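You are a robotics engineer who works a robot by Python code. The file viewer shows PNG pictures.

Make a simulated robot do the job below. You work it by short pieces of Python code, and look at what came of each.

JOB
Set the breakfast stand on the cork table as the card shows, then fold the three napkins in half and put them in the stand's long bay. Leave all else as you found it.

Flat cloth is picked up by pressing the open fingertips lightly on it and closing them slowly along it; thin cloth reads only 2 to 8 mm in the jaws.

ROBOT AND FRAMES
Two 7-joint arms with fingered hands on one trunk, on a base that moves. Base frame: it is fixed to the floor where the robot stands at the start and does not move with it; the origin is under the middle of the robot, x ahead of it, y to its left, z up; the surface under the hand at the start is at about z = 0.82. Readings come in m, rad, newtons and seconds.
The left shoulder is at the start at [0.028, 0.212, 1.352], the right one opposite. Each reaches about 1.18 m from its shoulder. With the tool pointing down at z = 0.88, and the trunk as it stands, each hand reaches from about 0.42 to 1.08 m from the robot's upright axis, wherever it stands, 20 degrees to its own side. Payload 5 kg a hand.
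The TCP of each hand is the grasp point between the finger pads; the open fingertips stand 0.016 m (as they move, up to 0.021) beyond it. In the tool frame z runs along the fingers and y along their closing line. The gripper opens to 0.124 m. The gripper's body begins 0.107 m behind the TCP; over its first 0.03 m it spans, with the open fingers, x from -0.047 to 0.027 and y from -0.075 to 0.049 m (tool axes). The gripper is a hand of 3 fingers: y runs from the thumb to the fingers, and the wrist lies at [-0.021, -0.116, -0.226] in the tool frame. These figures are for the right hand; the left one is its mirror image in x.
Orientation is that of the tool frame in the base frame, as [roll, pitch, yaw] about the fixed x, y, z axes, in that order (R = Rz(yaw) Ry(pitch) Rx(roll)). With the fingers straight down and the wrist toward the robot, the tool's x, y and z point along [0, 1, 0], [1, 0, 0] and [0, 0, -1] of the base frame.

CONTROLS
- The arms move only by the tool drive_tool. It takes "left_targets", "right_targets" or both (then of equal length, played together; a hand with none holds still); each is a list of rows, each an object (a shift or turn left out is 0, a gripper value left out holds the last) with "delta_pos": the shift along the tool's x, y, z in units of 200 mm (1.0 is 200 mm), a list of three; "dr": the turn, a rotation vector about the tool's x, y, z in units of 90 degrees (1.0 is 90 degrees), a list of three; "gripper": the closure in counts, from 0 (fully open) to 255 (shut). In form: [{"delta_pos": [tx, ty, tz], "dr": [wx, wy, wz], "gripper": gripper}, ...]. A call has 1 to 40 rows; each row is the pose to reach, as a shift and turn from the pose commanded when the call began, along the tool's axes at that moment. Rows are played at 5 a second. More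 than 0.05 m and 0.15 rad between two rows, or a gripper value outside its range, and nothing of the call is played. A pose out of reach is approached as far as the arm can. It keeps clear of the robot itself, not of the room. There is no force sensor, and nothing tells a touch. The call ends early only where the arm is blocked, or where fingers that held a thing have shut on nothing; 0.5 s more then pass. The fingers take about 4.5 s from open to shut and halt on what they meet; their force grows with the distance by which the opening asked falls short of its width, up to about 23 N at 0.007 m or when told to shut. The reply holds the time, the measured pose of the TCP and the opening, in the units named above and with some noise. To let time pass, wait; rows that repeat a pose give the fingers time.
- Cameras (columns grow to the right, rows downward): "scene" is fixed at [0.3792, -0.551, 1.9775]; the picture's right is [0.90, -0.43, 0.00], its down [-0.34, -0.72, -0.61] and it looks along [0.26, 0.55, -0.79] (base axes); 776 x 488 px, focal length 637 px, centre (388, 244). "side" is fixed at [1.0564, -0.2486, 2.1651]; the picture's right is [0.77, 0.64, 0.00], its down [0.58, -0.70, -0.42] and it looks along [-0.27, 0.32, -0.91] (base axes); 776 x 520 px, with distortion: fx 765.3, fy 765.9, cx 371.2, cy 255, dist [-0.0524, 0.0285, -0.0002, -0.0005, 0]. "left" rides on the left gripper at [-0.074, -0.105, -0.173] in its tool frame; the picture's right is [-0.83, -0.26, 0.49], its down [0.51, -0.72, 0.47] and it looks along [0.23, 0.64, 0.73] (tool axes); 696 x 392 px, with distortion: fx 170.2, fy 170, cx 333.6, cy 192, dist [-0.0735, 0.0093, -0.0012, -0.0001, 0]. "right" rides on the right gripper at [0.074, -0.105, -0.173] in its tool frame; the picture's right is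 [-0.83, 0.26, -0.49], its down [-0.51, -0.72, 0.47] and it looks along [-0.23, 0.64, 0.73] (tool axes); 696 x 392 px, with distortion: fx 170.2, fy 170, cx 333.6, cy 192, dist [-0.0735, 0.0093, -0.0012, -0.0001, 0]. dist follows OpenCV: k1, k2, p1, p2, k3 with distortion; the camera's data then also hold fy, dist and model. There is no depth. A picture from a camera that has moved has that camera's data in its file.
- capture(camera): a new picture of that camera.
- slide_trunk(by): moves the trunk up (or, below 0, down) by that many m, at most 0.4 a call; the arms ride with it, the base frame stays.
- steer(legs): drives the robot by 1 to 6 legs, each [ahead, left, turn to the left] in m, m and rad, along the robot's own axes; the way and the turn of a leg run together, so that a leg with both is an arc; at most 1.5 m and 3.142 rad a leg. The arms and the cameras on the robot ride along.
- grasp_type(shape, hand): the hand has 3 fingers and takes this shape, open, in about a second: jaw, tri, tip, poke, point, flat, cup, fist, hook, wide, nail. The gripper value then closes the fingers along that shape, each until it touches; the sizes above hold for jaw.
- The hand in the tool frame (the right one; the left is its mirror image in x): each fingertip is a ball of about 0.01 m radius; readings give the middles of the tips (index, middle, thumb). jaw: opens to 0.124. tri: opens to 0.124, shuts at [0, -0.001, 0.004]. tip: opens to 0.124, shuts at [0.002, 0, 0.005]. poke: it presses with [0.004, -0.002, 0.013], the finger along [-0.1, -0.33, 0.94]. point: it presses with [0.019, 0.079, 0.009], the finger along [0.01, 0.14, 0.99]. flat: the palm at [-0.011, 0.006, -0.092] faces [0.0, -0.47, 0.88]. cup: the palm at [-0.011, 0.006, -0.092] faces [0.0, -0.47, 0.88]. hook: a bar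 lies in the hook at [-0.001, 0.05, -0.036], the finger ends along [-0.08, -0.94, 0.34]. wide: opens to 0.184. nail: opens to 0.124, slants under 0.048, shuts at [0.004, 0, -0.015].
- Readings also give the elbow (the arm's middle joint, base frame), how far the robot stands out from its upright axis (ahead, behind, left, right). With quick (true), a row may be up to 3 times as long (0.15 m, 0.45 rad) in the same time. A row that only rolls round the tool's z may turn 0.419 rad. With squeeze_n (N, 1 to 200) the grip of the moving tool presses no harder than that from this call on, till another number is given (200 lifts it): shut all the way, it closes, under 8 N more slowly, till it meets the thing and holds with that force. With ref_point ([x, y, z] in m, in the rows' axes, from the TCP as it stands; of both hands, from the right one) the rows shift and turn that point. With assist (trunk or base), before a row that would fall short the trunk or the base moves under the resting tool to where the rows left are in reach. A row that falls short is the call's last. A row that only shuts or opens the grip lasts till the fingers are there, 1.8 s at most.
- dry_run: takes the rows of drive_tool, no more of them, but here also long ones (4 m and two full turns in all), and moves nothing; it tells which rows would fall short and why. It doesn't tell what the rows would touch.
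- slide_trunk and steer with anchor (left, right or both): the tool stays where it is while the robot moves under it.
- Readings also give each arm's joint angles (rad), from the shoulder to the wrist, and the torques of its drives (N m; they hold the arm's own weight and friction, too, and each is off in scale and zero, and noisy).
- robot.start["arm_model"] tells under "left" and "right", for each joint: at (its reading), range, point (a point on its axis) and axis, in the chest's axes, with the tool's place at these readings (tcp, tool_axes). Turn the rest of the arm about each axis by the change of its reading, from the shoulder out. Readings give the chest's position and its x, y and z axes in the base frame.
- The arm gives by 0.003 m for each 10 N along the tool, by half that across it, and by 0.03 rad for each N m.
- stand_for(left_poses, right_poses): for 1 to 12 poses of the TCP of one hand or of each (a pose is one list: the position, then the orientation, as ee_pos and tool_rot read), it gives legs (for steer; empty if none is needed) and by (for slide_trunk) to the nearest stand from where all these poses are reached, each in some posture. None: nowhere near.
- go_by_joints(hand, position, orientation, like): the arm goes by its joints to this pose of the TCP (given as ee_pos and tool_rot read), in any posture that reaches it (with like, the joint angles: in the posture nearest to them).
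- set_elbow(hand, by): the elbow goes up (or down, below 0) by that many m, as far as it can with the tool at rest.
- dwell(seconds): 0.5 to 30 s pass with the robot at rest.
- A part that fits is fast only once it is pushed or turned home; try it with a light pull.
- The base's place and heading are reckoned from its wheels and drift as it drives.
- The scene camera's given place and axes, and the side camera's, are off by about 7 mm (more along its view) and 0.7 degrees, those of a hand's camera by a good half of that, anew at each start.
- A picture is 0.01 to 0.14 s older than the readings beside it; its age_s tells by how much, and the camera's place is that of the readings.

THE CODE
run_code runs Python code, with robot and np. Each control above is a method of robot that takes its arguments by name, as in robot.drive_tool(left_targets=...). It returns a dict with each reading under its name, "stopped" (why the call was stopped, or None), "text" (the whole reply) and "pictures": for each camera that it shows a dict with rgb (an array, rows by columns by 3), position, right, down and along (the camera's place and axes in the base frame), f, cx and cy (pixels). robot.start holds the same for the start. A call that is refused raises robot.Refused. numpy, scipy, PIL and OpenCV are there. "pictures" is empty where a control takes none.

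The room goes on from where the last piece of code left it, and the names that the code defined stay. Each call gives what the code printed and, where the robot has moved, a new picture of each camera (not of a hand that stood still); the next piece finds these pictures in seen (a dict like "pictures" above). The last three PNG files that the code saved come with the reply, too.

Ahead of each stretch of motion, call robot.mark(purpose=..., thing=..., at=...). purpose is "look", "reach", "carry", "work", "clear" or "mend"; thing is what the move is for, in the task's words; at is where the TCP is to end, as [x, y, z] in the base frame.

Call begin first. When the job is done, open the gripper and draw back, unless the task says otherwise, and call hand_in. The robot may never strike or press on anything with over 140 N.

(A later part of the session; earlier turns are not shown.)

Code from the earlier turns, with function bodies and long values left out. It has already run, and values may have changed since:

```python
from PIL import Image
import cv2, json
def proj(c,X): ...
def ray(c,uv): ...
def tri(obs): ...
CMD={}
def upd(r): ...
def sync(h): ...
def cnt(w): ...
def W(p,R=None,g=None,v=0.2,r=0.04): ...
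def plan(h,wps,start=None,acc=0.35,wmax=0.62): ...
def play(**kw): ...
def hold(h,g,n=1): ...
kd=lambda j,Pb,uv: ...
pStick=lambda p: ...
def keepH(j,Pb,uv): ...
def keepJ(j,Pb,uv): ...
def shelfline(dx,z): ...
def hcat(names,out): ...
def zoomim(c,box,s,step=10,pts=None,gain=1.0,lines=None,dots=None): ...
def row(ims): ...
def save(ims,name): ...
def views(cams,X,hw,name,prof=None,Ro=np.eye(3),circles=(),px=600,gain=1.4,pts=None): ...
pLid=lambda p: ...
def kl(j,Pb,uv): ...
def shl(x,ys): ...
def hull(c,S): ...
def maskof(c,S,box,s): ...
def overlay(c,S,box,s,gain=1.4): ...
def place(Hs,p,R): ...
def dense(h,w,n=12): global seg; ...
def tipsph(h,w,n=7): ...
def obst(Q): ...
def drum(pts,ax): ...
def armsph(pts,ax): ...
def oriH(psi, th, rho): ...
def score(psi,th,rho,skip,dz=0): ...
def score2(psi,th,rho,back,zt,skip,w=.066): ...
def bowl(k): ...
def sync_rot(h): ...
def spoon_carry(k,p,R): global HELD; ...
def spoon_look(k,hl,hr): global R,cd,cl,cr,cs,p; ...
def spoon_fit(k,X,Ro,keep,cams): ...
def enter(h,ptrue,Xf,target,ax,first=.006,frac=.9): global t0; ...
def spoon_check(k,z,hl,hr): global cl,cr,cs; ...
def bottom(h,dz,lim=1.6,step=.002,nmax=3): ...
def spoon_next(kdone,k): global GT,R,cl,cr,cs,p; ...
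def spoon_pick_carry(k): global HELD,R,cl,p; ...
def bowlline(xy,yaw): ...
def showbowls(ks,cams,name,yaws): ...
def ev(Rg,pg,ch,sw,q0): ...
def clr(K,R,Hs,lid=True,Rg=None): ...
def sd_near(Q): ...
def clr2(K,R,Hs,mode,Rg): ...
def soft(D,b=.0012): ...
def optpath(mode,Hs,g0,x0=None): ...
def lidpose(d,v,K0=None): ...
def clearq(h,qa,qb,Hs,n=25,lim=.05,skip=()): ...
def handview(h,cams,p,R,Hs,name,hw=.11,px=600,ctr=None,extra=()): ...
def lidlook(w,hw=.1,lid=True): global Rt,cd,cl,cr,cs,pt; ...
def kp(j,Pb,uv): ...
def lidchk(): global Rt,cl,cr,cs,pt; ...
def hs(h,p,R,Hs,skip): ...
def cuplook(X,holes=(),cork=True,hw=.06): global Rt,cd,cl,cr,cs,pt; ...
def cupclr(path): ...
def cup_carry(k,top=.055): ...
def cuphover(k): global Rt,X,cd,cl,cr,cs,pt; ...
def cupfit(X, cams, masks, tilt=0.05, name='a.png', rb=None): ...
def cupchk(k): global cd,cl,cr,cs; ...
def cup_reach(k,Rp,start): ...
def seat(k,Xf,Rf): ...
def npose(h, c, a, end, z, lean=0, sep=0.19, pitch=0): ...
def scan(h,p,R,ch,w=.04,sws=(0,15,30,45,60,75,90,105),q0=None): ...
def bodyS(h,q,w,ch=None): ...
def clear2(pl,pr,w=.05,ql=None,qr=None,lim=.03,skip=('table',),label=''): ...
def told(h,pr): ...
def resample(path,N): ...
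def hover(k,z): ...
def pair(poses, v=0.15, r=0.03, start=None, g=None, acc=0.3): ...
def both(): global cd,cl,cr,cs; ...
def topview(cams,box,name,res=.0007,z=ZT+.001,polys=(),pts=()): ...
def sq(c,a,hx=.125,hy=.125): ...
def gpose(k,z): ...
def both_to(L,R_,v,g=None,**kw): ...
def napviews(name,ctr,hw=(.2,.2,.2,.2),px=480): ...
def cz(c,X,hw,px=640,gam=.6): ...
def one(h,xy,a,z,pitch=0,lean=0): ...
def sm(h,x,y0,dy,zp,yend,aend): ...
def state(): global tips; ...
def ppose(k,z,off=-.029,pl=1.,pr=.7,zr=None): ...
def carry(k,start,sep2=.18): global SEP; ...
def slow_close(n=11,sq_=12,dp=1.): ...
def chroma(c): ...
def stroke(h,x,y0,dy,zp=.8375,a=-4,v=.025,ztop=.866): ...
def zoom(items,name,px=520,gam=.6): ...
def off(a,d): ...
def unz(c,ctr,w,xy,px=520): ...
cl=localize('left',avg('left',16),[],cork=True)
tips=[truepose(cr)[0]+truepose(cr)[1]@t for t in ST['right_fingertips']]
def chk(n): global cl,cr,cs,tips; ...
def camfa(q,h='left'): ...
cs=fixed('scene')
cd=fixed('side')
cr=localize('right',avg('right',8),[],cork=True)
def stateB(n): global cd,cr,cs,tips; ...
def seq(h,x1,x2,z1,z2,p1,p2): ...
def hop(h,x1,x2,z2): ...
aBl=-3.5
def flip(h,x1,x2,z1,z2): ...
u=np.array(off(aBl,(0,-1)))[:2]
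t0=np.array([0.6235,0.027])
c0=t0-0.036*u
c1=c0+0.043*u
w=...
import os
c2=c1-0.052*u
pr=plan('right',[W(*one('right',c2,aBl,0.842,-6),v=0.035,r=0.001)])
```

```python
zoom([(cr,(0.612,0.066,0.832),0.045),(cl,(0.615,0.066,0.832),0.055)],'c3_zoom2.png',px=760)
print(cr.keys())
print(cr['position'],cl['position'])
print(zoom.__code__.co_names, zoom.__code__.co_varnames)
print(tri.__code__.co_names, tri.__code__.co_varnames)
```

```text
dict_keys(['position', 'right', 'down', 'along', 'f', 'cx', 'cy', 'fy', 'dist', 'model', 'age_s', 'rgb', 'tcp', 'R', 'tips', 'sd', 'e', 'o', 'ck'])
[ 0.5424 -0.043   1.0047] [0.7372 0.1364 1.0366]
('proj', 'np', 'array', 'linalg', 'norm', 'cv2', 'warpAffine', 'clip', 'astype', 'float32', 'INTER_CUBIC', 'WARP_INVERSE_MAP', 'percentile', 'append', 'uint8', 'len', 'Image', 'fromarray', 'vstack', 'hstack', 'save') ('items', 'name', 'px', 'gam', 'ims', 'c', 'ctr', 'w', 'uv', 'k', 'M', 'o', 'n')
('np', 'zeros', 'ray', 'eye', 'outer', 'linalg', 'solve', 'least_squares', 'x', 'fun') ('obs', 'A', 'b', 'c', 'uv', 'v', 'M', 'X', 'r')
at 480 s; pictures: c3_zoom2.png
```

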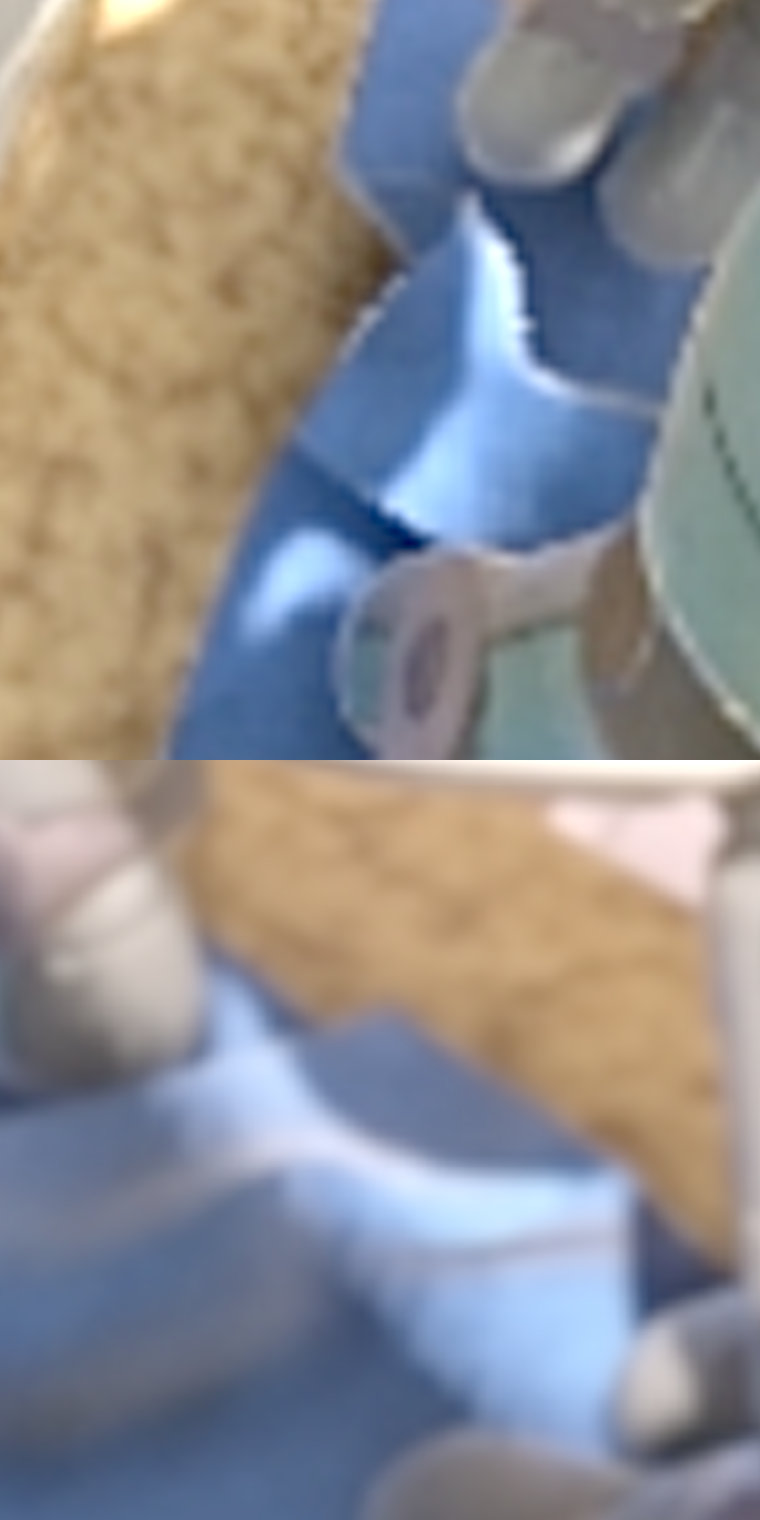

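```python
import dis
def zoom2(items,name,px=700,gam=0.6):
    global ZM
    ims=[];ZM=[]
    for c,ctr,w in items:
        uv=np.array(proj(c,np.array(ctr))).ravel()[:2]
        k=2*w*c['f']/np.linalg.norm(np.array(ctr)-c['position'])/px
        M=np.array([[k,0,uv[0]-k*px/2],[0,k,uv[1]-k*px/2]])
        o=cv2.warpAffine(np.clip(c['rgb'],0,255).astype(np.float32),M,(px,px),flags=cv2.INTER_CUBIC|cv2.WARP_INVERSE_MAP)
        o=np.clip(o/np.percentile(o,99),0,1)**gam*255
        ims.append(o.astype(np.uint8));ZM.append((c,M))
    Image.fromarray(np.hstack(ims)).save(name)
def zs(i,p,px=700):
    c,M=ZM[i]; return c,M@np.array([p[0]-i*px,p[1],1.])
zoom2([(cr,(0.618,0.066,0.832),0.05),(cl,(0.625,0.066,0.832),0.06)],'c3_zoom3.png')
```

```text
at 480 s; pictures: c3_zoom3.png
```

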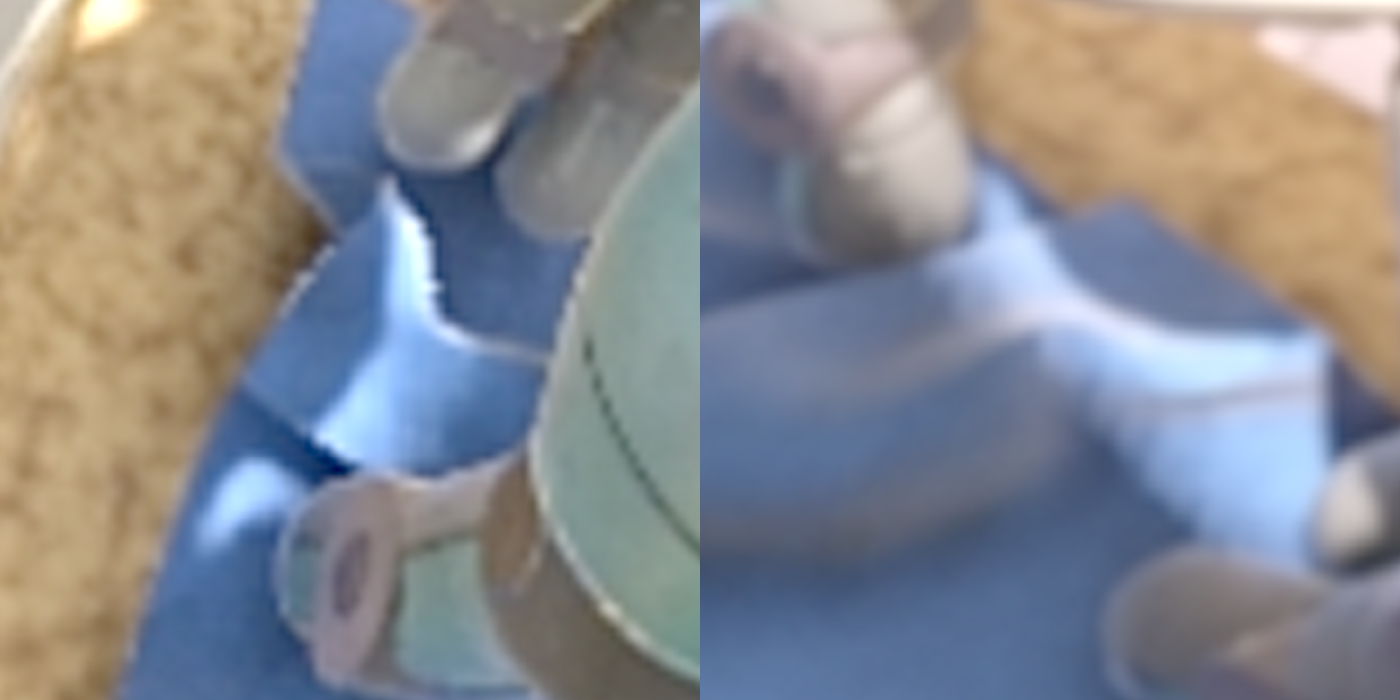

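```python
for nm,a,b in [('lip',(243,380),(1128,200)),('crest',(388,178),(1326,332)),('inner',(445,335),(1075,305)),('base',(278,152),(1305,570))]:
    print(nm,tri([zs(0,a),zs(1,b)]))
def onz(o,z):
    c,uv=o; v=np.array(ray(c,uv)).ravel(); return c['position']+v*(z-c['position'][2])/v[2]
print(onz(zs(0,(278,152)),0.824),onz(zs(0,(243,380)),0.824),onz(zs(0,(340,232)),0.824))
```

```text
lip (array([0.6031, 0.0548, 0.833 ]), array([-0.1532, -0.3684, -0.3005, -0.0097]))
crest (array([0.6118, 0.0858, 0.8461]), array([-0.1867, -0.5317, -0.3162,  0.0104]))
inner (array([0.6256, 0.067 , 0.8443]), array([-0.194 , -0.4408, -0.3306, -0.0201]))
base (array([0.6129, 0.1014, 0.8096]), array([ 1.9815,  5.6797,  3.2263, -0.037 ]))
[0.6029 0.098  0.824 ] [0.6066 0.0596 0.824 ] [0.6159 0.0894 0.824 ]
at 480 s; pictures: none, as the robot has not moved
```

```python
c3=c1-0.003*u
robot.mark(purpose='mend',thing='blue napkin',at=[*c3,0.8393])
pr=plan('right',[W(*one('right',c3,aBl,0.842,-6),v=0.04,r=0.001),W(*one('right',c3,aBl,0.8393,-0.6),v=0.02,r=0.001)])
r=play(right=pr)
state()
zoom2([(cr,(0.622,0.025,0.828),0.075),(cl,(0.635,0.025,0.828),0.09)],'c4_zoom.png')
topview([cr,cs,cl],(0.56,0.88,-0.11,0.19),'c4_top.png',res=0.0006,z=0.825,pts=[t[:2] for t in tips])
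```

```text
right pos [0.6271 0.0208 0.8381] err mm [ 0.1 -0.2  0.5] rot err [-0.003  0.002 -0.002] w 0.0511 elbow [0.645, -0.54, 1.077] q [1.134, 0.48, -1.602, 2.117, 0.789, -0.944, 0.164] t 483.2
left [-0.3  2.9  1.3] [[-0.0084, 0.0033, 0.0046], [0.0166, 0.0043, 0.0047], [0.0015, -0.0105, 0.0058]]
right [-0.1  0.1  0.8] [[0.008, 0.0352, 0.0057], [-0.0161, 0.035, 0.0058], [-0.0002, -0.0372, 0.0026]]
left e [ 0.0013 -0.0021  0.0024 -0.0003 -0.0051  0.0037] holes 0 [] cork 23 0.15
right e [-0.0041  0.0024  0.0019  0.0048  0.0028 -0.004 ] holes 0 [] cork 17 0.09
left true [0.8099 0.0243 0.8626] true-cmd [ 0.0017 -0.0015  0.0026]
right true [0.6238 0.0233 0.8397] true-cmd [-0.0031  0.0023  0.0021]
[[ 0.8014  0.0215  0.858 ]
 [ 0.8263  0.019   0.8581]
 [ 0.8121  0.0347  0.8568]
 [ 0.6182  0.059   0.8344]
 [ 0.6422  0.0572  0.8341]
 [ 0.6215 -0.0138  0.8367]]
at 483 s; pictures: scene, right, side, c4_zoom.png, c4_top.png
```

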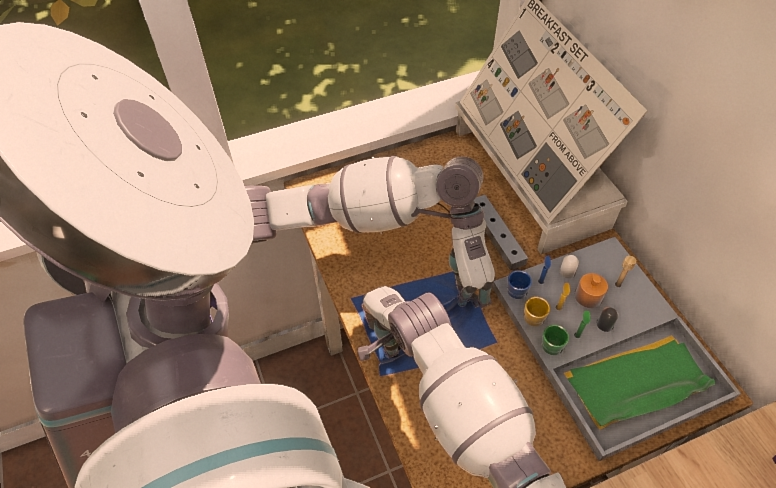

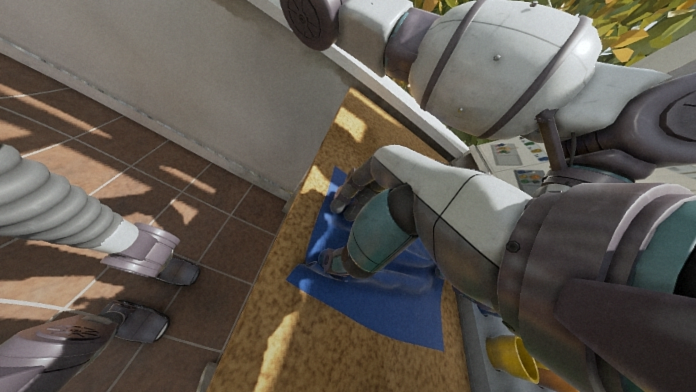

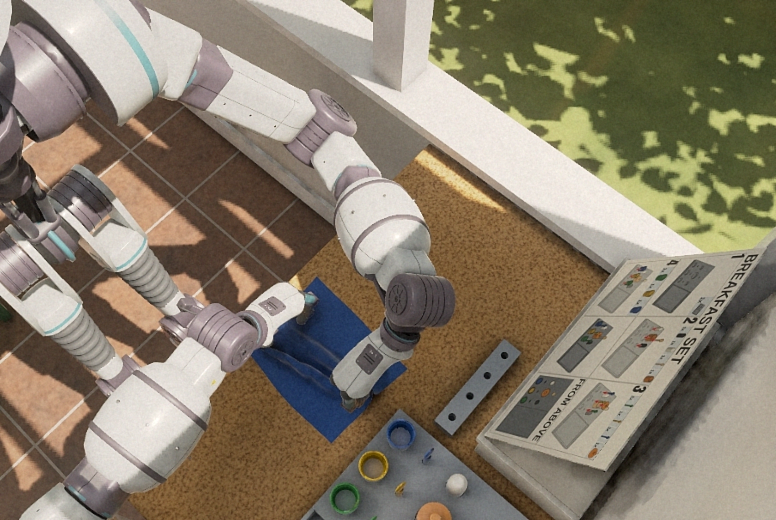

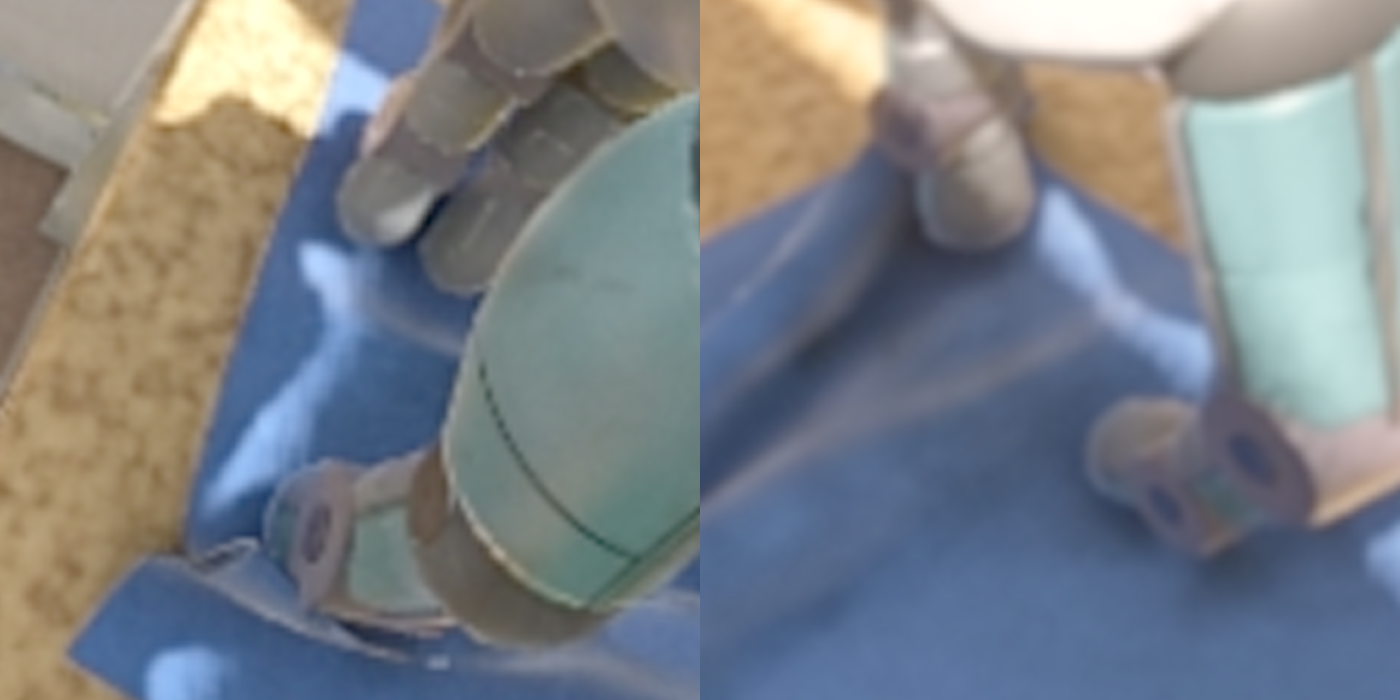

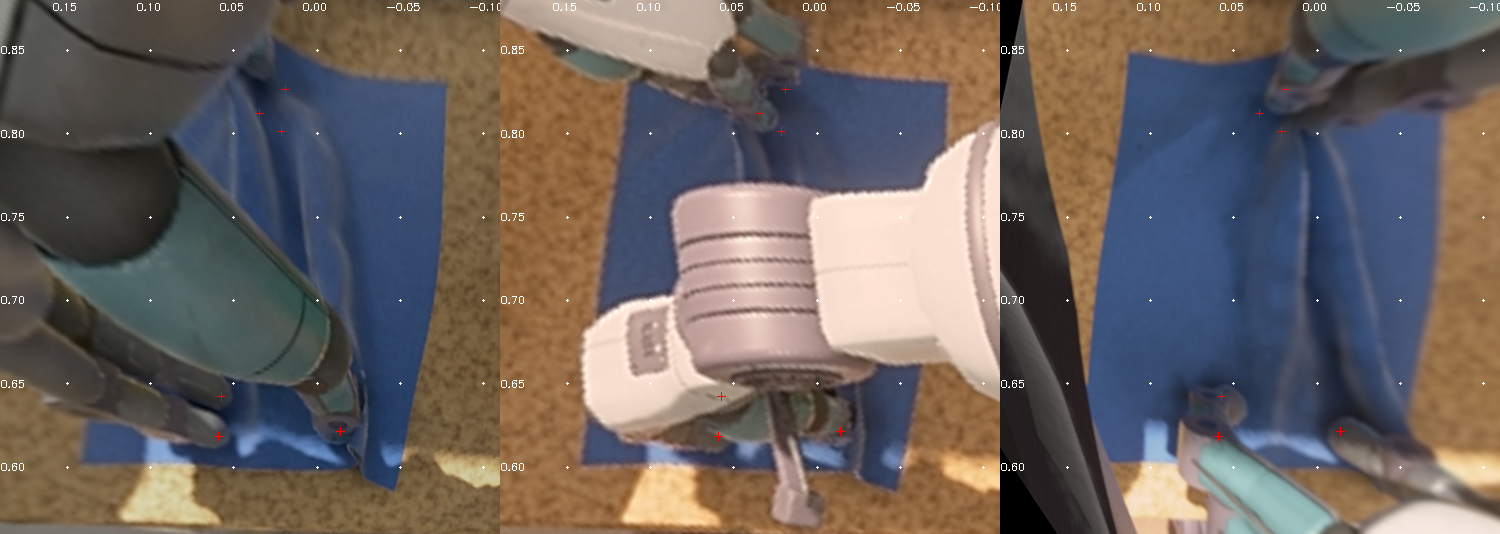

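```python
rows=[]
rows.append((*one('right',c3,aBl,0.8386,-0.2),cnt(0.05)))
ws=np.arange(0.046,0.0215,-0.004)
for wv in ws:
    s=(0.05-wv)/0.028
    rows.append((*one('right',c3-u*(0.05-wv)/2,aBl,0.8386+0.0002*s,-0.2+1.8*s),cnt(wv)))
rows.append(rows[-1])
c4=c3-u*0.014
robot.mark(purpose='reach',thing='blue napkin',at=[*c4,0.8388])
r=play(right=rows,squeeze_n=10)
state()
zoom2([(cr,(0.622,0.035,0.83),0.06),(cl,(0.63,0.035,0.83),0.07)],'c5_zoom.png')
topview([cr,cs,cl],(0.56,0.88,-0.11,0.19),'c5_top.png',res=0.0006,z=0.825,pts=[t[:2] for t in tips])
```

```text
Traceback (most recent call last):
  File "code235", line 11, in <module>
    r=play(right=rows,squeeze_n=10)
  File "code11", line 60, in play
    r=upd(robot.drive_tool(**{h+'_targets':rows(h,p[a:a+40]) for h,p in paths.items()},**kw))
                                           ~~~~^^^^^^^^^^^^^
TypeError: 'list' object is not callable
at 483 s; pictures: none, as the robot has not moved
```

```python
feed=rows
import dis
dis.dis(play)
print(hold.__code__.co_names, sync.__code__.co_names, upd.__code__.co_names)
import gc,types
for o in gc.get_objects():
    if isinstance(o,types.FunctionType) and o.__name__=='rows': print('found',o)
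print(os.listdir('/workdir'), [f for f in os.listdir('.') if not f.endswith('.png')][:20])
```

```text
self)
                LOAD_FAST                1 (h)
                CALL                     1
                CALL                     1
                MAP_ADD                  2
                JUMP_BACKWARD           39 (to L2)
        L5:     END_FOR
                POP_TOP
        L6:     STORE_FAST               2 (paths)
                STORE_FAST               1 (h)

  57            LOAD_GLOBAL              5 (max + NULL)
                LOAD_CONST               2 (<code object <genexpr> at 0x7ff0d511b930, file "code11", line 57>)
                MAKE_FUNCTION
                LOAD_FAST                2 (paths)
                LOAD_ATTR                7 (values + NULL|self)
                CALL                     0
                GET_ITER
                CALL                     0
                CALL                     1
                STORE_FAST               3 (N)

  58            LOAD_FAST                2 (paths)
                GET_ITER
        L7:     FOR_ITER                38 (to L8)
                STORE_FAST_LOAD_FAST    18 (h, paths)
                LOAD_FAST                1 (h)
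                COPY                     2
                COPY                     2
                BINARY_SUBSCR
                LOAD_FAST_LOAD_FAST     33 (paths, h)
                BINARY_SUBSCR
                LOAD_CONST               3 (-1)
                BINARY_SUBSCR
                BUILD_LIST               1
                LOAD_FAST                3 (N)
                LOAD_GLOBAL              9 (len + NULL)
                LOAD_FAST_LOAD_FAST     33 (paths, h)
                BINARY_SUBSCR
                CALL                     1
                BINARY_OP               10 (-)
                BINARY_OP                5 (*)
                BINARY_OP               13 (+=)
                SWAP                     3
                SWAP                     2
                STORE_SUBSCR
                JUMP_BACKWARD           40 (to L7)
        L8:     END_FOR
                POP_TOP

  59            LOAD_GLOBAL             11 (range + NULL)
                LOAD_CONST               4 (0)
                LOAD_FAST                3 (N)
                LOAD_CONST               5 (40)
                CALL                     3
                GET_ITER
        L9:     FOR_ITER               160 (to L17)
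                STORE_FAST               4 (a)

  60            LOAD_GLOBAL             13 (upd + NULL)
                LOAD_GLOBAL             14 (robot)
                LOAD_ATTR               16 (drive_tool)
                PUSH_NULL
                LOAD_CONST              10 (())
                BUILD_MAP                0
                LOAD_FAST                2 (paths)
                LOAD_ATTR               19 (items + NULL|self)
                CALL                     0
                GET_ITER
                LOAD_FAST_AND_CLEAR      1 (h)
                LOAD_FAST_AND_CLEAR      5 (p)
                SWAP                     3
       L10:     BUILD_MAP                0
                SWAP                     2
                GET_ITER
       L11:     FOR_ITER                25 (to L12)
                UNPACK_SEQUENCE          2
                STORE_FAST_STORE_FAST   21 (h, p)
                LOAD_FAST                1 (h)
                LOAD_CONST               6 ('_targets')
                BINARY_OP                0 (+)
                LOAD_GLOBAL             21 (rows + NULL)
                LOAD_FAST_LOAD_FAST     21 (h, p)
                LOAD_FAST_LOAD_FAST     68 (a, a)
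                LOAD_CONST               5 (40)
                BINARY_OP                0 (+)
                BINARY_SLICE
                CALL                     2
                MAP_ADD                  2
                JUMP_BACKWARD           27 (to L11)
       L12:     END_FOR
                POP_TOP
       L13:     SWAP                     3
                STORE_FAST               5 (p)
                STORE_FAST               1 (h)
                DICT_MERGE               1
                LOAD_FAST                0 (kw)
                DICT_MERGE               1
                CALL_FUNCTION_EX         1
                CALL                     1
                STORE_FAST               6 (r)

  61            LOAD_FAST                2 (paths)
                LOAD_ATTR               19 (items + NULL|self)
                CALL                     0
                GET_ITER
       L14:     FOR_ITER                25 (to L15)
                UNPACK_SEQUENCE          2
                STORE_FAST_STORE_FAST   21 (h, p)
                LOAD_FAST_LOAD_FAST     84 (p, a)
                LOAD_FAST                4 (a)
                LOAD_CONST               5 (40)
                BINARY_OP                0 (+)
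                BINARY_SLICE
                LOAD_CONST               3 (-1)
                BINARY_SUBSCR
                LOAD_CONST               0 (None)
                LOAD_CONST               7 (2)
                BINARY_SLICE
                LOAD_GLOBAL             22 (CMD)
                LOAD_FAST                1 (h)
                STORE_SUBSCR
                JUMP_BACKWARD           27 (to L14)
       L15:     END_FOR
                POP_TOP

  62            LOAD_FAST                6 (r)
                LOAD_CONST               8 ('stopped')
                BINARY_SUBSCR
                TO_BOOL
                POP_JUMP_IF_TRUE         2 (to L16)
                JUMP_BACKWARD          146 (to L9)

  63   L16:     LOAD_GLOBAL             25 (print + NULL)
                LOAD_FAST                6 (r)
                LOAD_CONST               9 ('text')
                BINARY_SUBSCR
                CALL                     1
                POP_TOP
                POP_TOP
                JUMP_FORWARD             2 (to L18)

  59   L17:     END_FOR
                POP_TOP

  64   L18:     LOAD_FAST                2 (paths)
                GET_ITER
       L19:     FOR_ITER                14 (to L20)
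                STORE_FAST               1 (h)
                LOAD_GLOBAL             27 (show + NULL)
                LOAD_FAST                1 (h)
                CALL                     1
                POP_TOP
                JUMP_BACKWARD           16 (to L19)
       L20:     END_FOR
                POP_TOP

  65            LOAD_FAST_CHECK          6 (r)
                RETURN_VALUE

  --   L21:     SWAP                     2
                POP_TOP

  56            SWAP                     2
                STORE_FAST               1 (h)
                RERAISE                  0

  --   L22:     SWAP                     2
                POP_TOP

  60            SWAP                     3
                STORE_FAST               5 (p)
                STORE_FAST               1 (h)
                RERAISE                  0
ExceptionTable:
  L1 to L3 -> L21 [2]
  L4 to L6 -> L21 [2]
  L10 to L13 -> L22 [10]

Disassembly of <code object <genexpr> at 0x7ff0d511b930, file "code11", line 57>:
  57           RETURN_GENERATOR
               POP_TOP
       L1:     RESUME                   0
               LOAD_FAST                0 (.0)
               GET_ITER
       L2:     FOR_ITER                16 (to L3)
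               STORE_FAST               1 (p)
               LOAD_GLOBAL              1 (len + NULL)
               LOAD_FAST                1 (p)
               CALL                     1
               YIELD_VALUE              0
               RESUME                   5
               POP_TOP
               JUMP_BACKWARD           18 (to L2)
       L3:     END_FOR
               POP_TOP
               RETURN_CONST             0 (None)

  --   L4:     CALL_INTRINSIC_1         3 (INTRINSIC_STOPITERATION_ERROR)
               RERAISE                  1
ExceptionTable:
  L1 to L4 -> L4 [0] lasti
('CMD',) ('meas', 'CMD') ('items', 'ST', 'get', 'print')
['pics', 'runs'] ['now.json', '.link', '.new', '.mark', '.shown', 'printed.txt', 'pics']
at 483 s; pictures: none, as the robot has not moved
```

```python
from scipy.spatial.transform import Rotation as _Rot
def rows(h,path):
    p0,R0=CMD[h]; out=[]
    for p,R,g in path:
        d={'delta_pos':[float(v) for v in R0.T@(np.array(p)-p0)/0.2],'dr':[float(v) for v in _Rot.from_matrix(R0.T@R).as_rotvec()/(np.pi/2)]}
        if g is not None: d['gripper']=float(g)
        out.append(d)
    return out
for d in rows('right',feed): print({k:np.round(v,4) for k,v in d.items()})
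print(robot.dry_run(right_targets=rows('right',feed))['text'][:600])
print(cnt(0.05),type(cnt(0.05)), hold('right',255,1))
```

```text
{'delta_pos': array([-0.    , -0.    ,  0.0035]), 'dr': array([ 0.0044, -0.    ,  0.    ]), 'gripper': np.float64(152.0)}
{'delta_pos': array([-0.    ,  0.01  ,  0.0035]), 'dr': array([ 0.0073, -0.    ,  0.    ]), 'gripper': np.float64(160.0)}
{'delta_pos': array([-0.    ,  0.02  ,  0.0034]), 'dr': array([ 0.0102, -0.    ,  0.    ]), 'gripper': np.float64(169.0)}
{'delta_pos': array([0.    , 0.03  , 0.0034]), 'dr': array([ 0.013, -0.   ,  0.   ]), 'gripper': np.float64(177.0)}
{'delta_pos': array([0.    , 0.04  , 0.0033]), 'dr': array([ 0.0159, -0.    ,  0.    ]), 'gripper': np.float64(185.0)}
{'delta_pos': array([-0.    ,  0.05  ,  0.0033]), 'dr': array([ 0.0187, -0.    ,  0.    ]), 'gripper': np.float64(193.0)}
{'delta_pos': array([-0.    ,  0.06  ,  0.0033]), 'dr': array([ 0.0216, -0.    ,  0.    ]), 'gripper': np.float64(202.0)}
{'delta_pos': array([0.    , 0.07  , 0.0032]), 'dr': array([ 0.0244, -0.    ,  0.    ]), 'gripper': np.float64(210.0)}
{'delta_pos': array([0.    , 0.07  , 0.0032]), 'dr': array([ 0.0244, -0.    ,  0.    ]), 'gripper': np.float64(210.0)}
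every row is in reach
right fingertips at the last pose, as now bent (base frame): [[0.622, 0.07, 0.831], [0.646, 0.069, 0.831], [0.626, -0.002, 0.835]]
152 <class 'int'> [(array([0.627 , 0.021 , 0.8376]), array([[-0.9981,  0.061 ,  0.0006],
       [ 0.061 ,  0.9981,  0.0105],
       [ 0.    ,  0.0105, -0.9999]]), 255)]
at 483 s; pictures: scene, side
```

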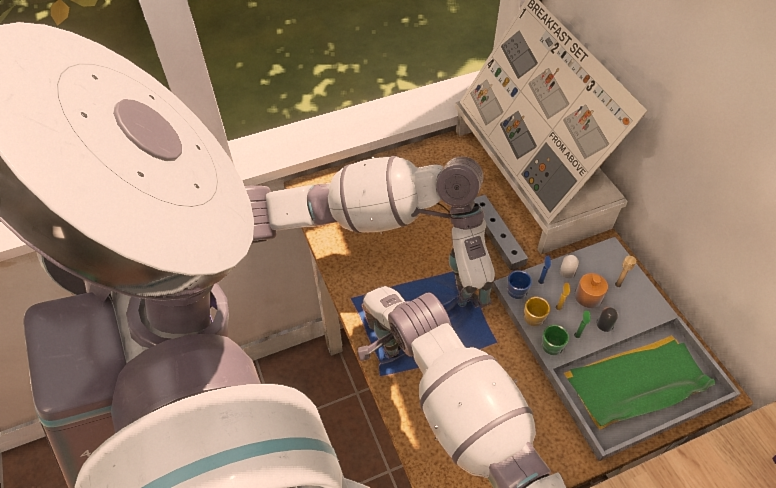

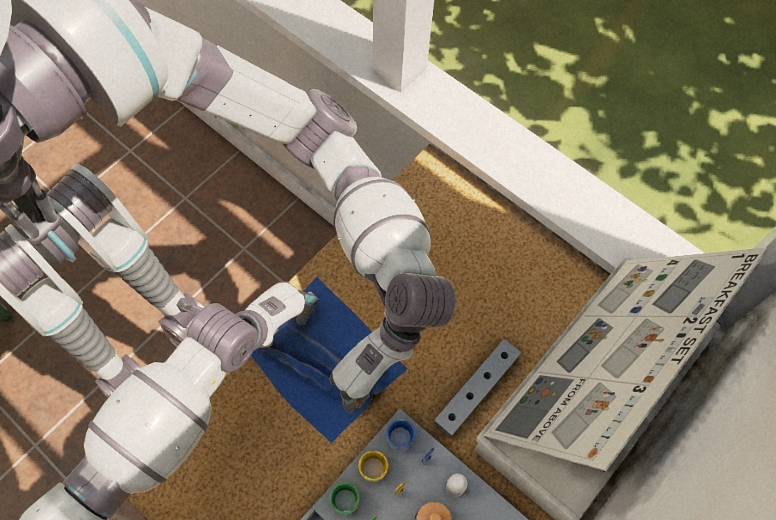

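```python
robot.mark(purpose='reach',thing='blue napkin',at=[*c4,0.8388])
r=play(right=feed,squeeze_n=10)
state()
zoom2([(cr,(0.622,0.035,0.83),0.06),(cl,(0.63,0.035,0.83),0.07)],'c5_zoom.png')
topview([cr,cs,cl],(0.56,0.88,-0.11,0.19),'c5_top.png',res=0.0006,z=0.825,pts=[t[:2] for t in tips])
```

```text
right pos [0.6281 0.0348 0.838 ] err mm [ 0.3 -0.2  0.9] rot err [-0.006  0.    -0.002] w 0.0211 elbow [0.655, -0.517, 1.075] q [1.145, 0.429, -1.604, 2.089, 0.792, -0.998, 0.183] t 485.5
left [-0.4  3.2  2.8] [[-0.0084, 0.0033, 0.0046], [0.0166, 0.0043, 0.0047], [0.0015, -0.0105, 0.0058]]
right [-0.3 -1.1  2.2] [[0.008, 0.0178, 0.0039], [-0.016, 0.0205, 0.0032], [0.0001, -0.0183, 0.0028]]
left e [ 0.0013 -0.002   0.0025 -0.0003 -0.0049  0.0033] holes 0 [] cork 25 0.18
right e [-0.0043  0.0023  0.0021  0.0044  0.0029 -0.0035] holes 0 [] cork 16 0.12
left true [0.8097 0.0242 0.8626] true-cmd [ 0.0015 -0.0016  0.0026]
right true [0.625  0.0368 0.8404] true-cmd [-0.0029  0.0018  0.0033]
[[0.8012 0.0213 0.858 ]
 [0.8261 0.0189 0.8581]
 [0.8119 0.0346 0.8568]
 [0.6181 0.0549 0.836 ]
 [0.6423 0.056  0.8366]
 [0.6236 0.0184 0.8381]]
at 486 s; pictures: scene, right, side, c5_zoom.png, c5_top.png
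```

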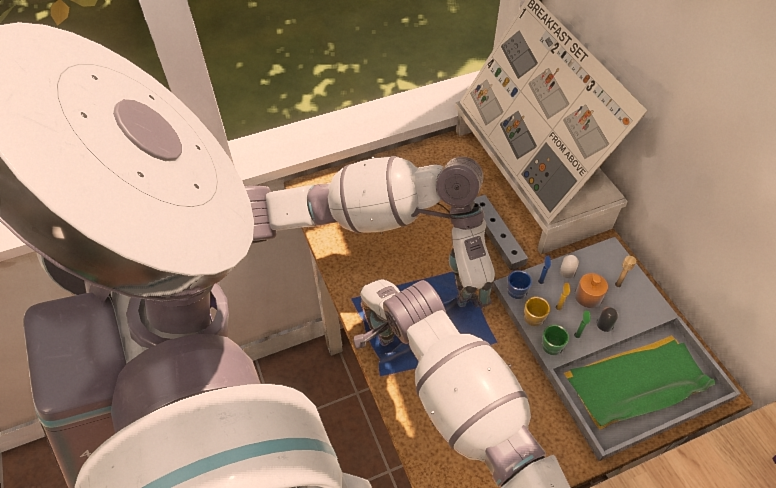

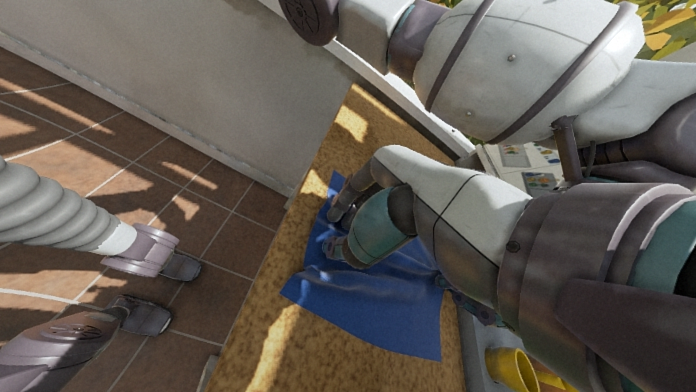

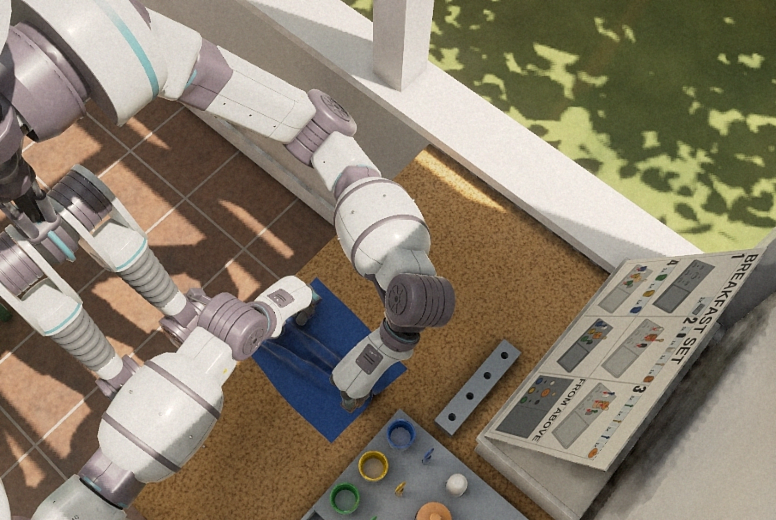

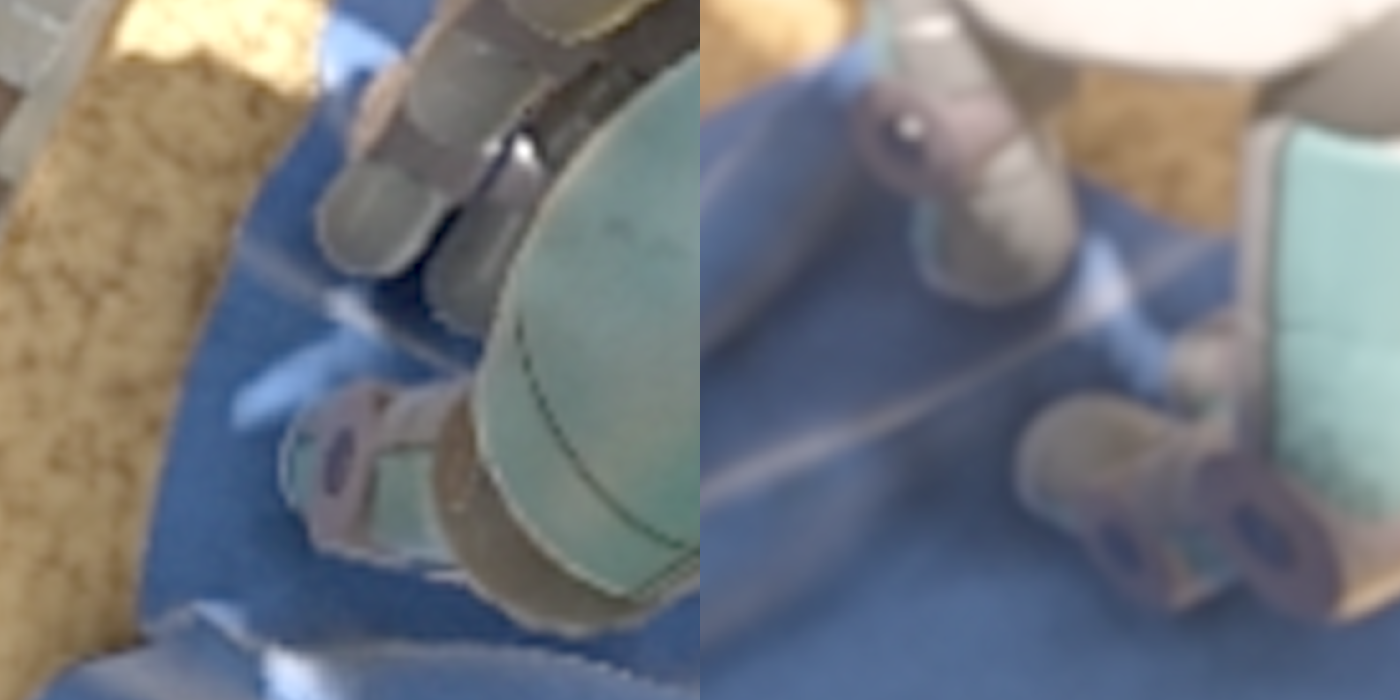

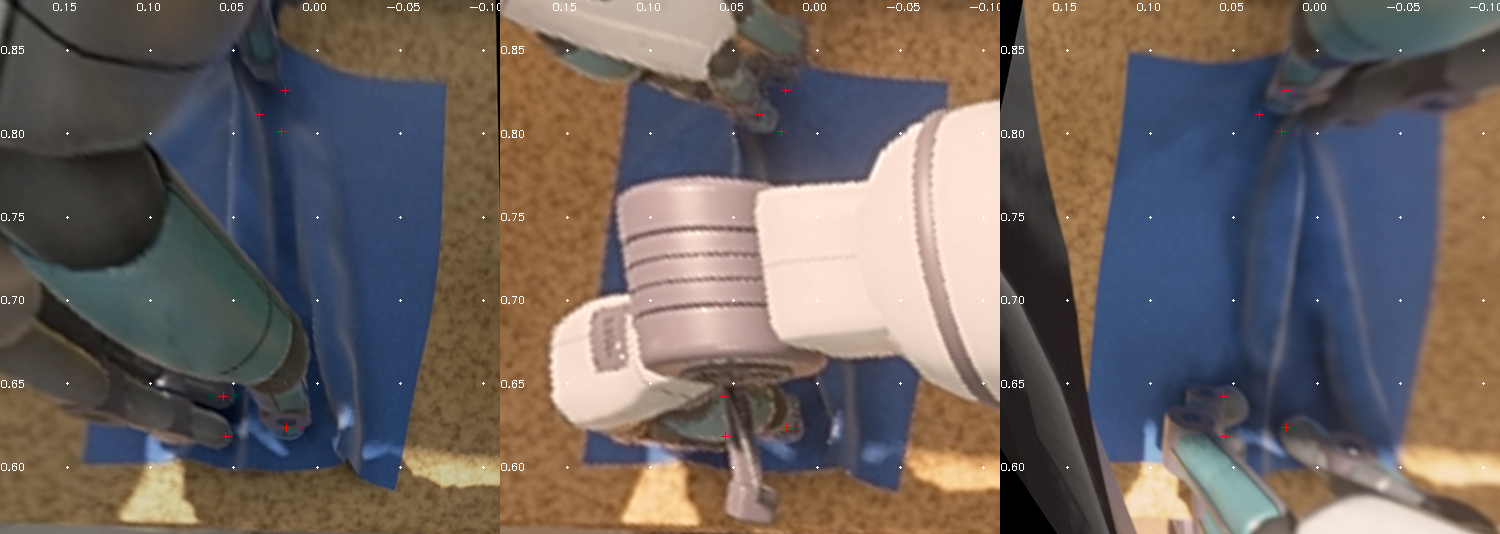

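```python
f0=np.array([0.6260,0.0575])      # point between the two finger contacts (TCP line)
c5=f0+0.030*u
c6=c5-0.047*u
robot.mark(purpose='mend',thing='blue napkin',at=[*c6,0.8428])
w=[W(*one('right',c5,aBl,0.8436,10),g=cnt(0.04),v=0.012,r=0.001),
   W(*one('right',c5,aBl,0.8428,10),v=0.01,r=0.0005),
   W(*one('right',c6,aBl,0.8428,10),v=0.035,r=0.001)]
pr=plan('right',w); print(len(pr),[q[2] for q in pr])
r=play(right=pr)
state()
zoom2([(cr,(0.622,0.07,0.83),0.09),(cl,(0.63,0.07,0.83),0.10)],'c6_zoom.png')
topview([cr,cs,cl],(0.56,0.88,-0.11,0.21),'c6_top.png',res=0.0007,z=0.825,pts=[t[:2] for t in tips])
```

```text
28 [173, 173, 173, 173, 173, 173, 173, 173, 173, 173, 173, 173, 173, 173, 173, 173, 173, 173, 173, 173, None, None, None, None, None, None, None, None]
right pos [0.6308 0.0721 0.8426] err mm [ 0.1 -0.4  1.5] rot err [-0.    -0.002  0.   ] w 0.0405 elbow [0.686, -0.445, 1.0842] q [1.203, 0.272, -1.621, 1.995, 0.848, -1.161, 0.236] t 492.5
left [-1.3  3.5  1.5] [[-0.0084, 0.0033, 0.0046], [0.0166, 0.0043, 0.0047], [0.0015, -0.0105, 0.0058]]
right [-0.7 -2.6  1.9] [[0.0072, 0.0286, 0.0048], [-0.0156, 0.0297, 0.0045], [0.0007, -0.0316, 0.0036]]
left e [ 0.0012 -0.002   0.0026  0.0003 -0.005   0.0035] holes 0 [] cork 25 0.18
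right e [-0.0044  0.0021  0.002   0.0018  0.0029 -0.0029] holes 0 [] cork 9 0.31
left true [0.8095 0.0242 0.8629] true-cmd [ 0.0013 -0.0016  0.0029]
right true [0.628  0.0737 0.845 ] true-cmd [-0.0028  0.0012  0.0039]
[[0.801  0.0213 0.8583]
 [0.8259 0.0189 0.8583]
 [0.8117 0.0346 0.8571]
 [0.6225 0.1014 0.8353]
 [0.6454 0.1011 0.8354]
 [0.6252 0.042  0.8469]]
at 493 s; pictures: scene, right, side, c6_zoom.png, c6_top.png
```

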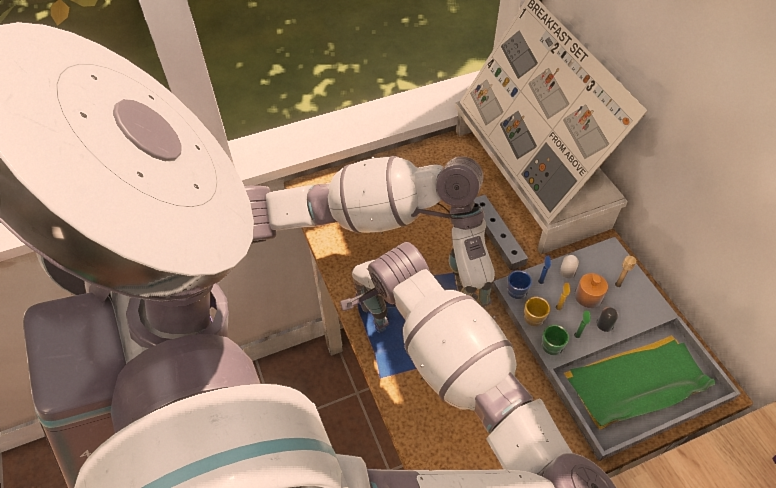

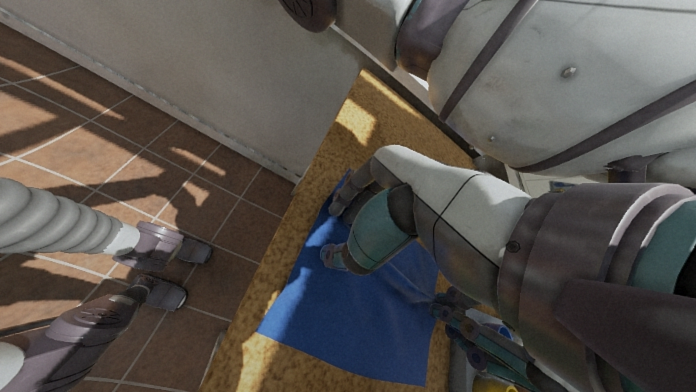

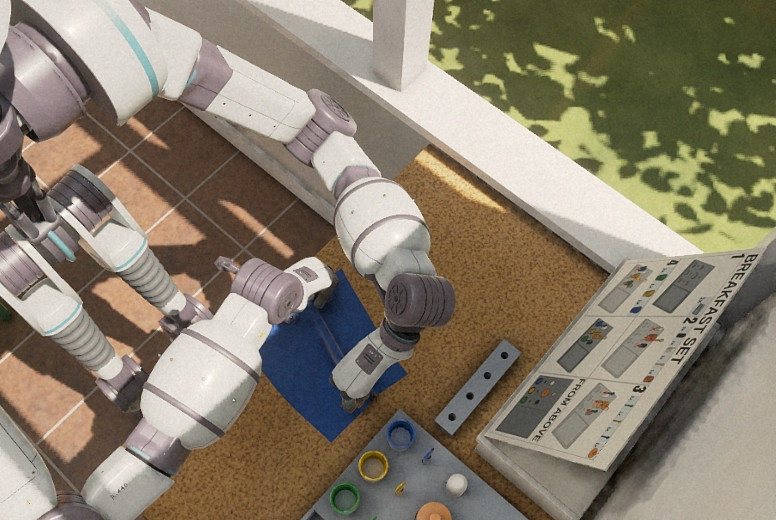

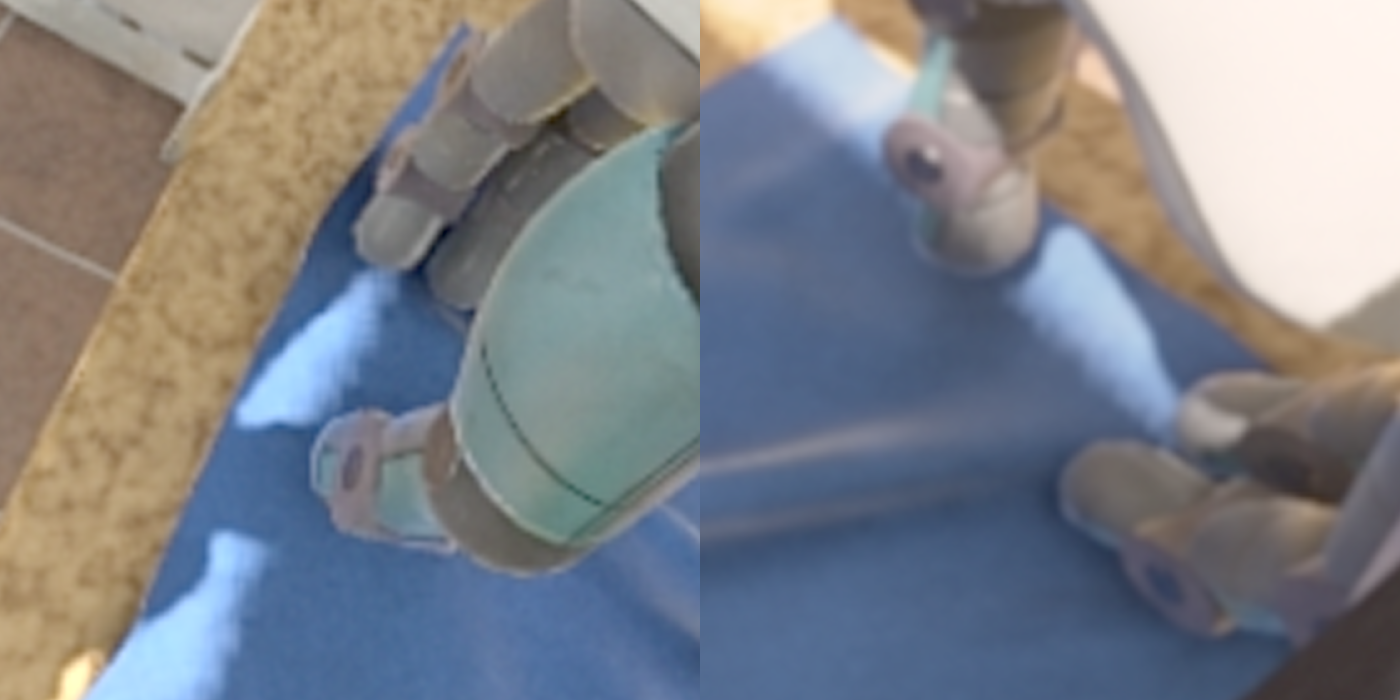

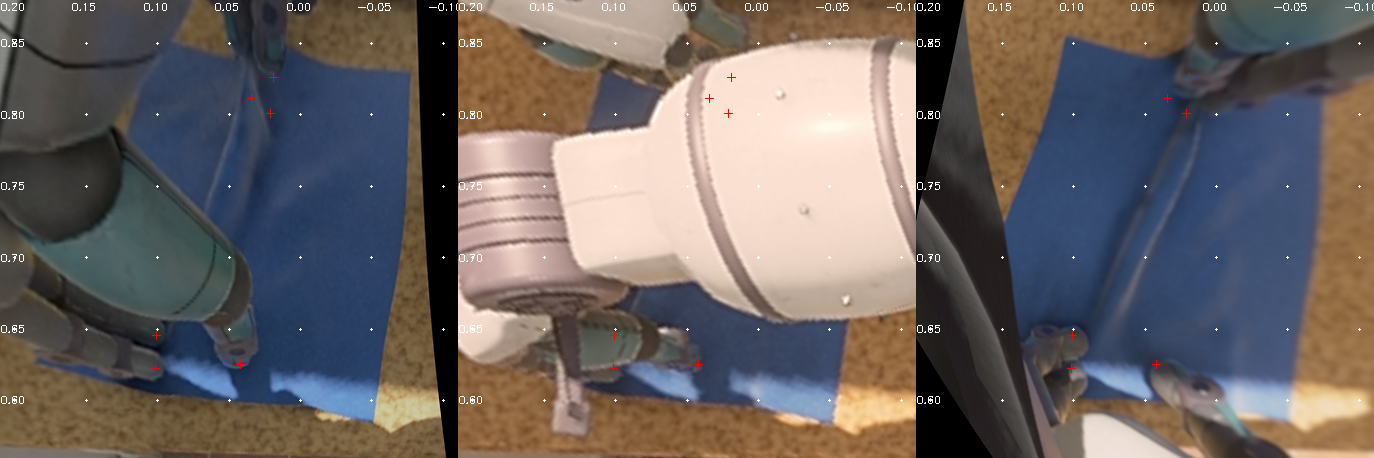

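```python
c7=c6+0.050*u
robot.mark(purpose='reach',thing='blue napkin',at=[*c7,0.8426])
pr=plan('right',[W(*one('right',c7,aBl,0.8425,10),v=0.035,r=0.001)])
r=play(right=pr)
state()
zoom2([(cr,(0.622,0.03,0.83),0.07),(cl,(0.63,0.03,0.83),0.08)],'c7_zoom.png')
topview([cr,cs,cl],(0.56,0.88,-0.11,0.21),'c7_top.png',res=0.0007,z=0.825,pts=[t[:2] for t in tips])
```

```text
right pos [0.6282 0.0231 0.8422] err mm [0.5 0.5 1.4] rot err [ 0.004 -0.002 -0.002] w 0.0389 elbow [0.674, -0.496, 1.089] q [1.196, 0.382, -1.621, 2.08, 0.843, -1.143, 0.215] t 495.1
left [-0.6  2.8  2.1] [[-0.0084, 0.0033, 0.0046], [0.0166, 0.0043, 0.0047], [0.0015, -0.0105, 0.0058]]
right [-0.3  2.5  3.8] [[0.0076, 0.0275, 0.0044], [-0.015, 0.0293, 0.0039], [0.0007, -0.0316, 0.0036]]
left e [ 0.0012 -0.002   0.0025 -0.0001 -0.0049  0.003 ] holes 0 [] cork 26 0.17
right e [-0.004   0.0026  0.0021  0.0041  0.0022 -0.0034] holes 0 [] cork 18 0.08
left true [0.8096 0.0239 0.8629] true-cmd [ 0.0014 -0.0019  0.0029]
right true [0.6249 0.0239 0.8451] true-cmd [-0.0028  0.0014  0.0043]
[[ 0.8011  0.0211  0.8582]
 [ 0.826   0.0187  0.8583]
 [ 0.8118  0.0343  0.8571]
 [ 0.619   0.0507  0.8362]
 [ 0.6417  0.0512  0.8363]
 [ 0.6222 -0.0077  0.8469]]
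at 510 s; pictures: scene, right, side, c7_zoom.png, c7_top.png
```

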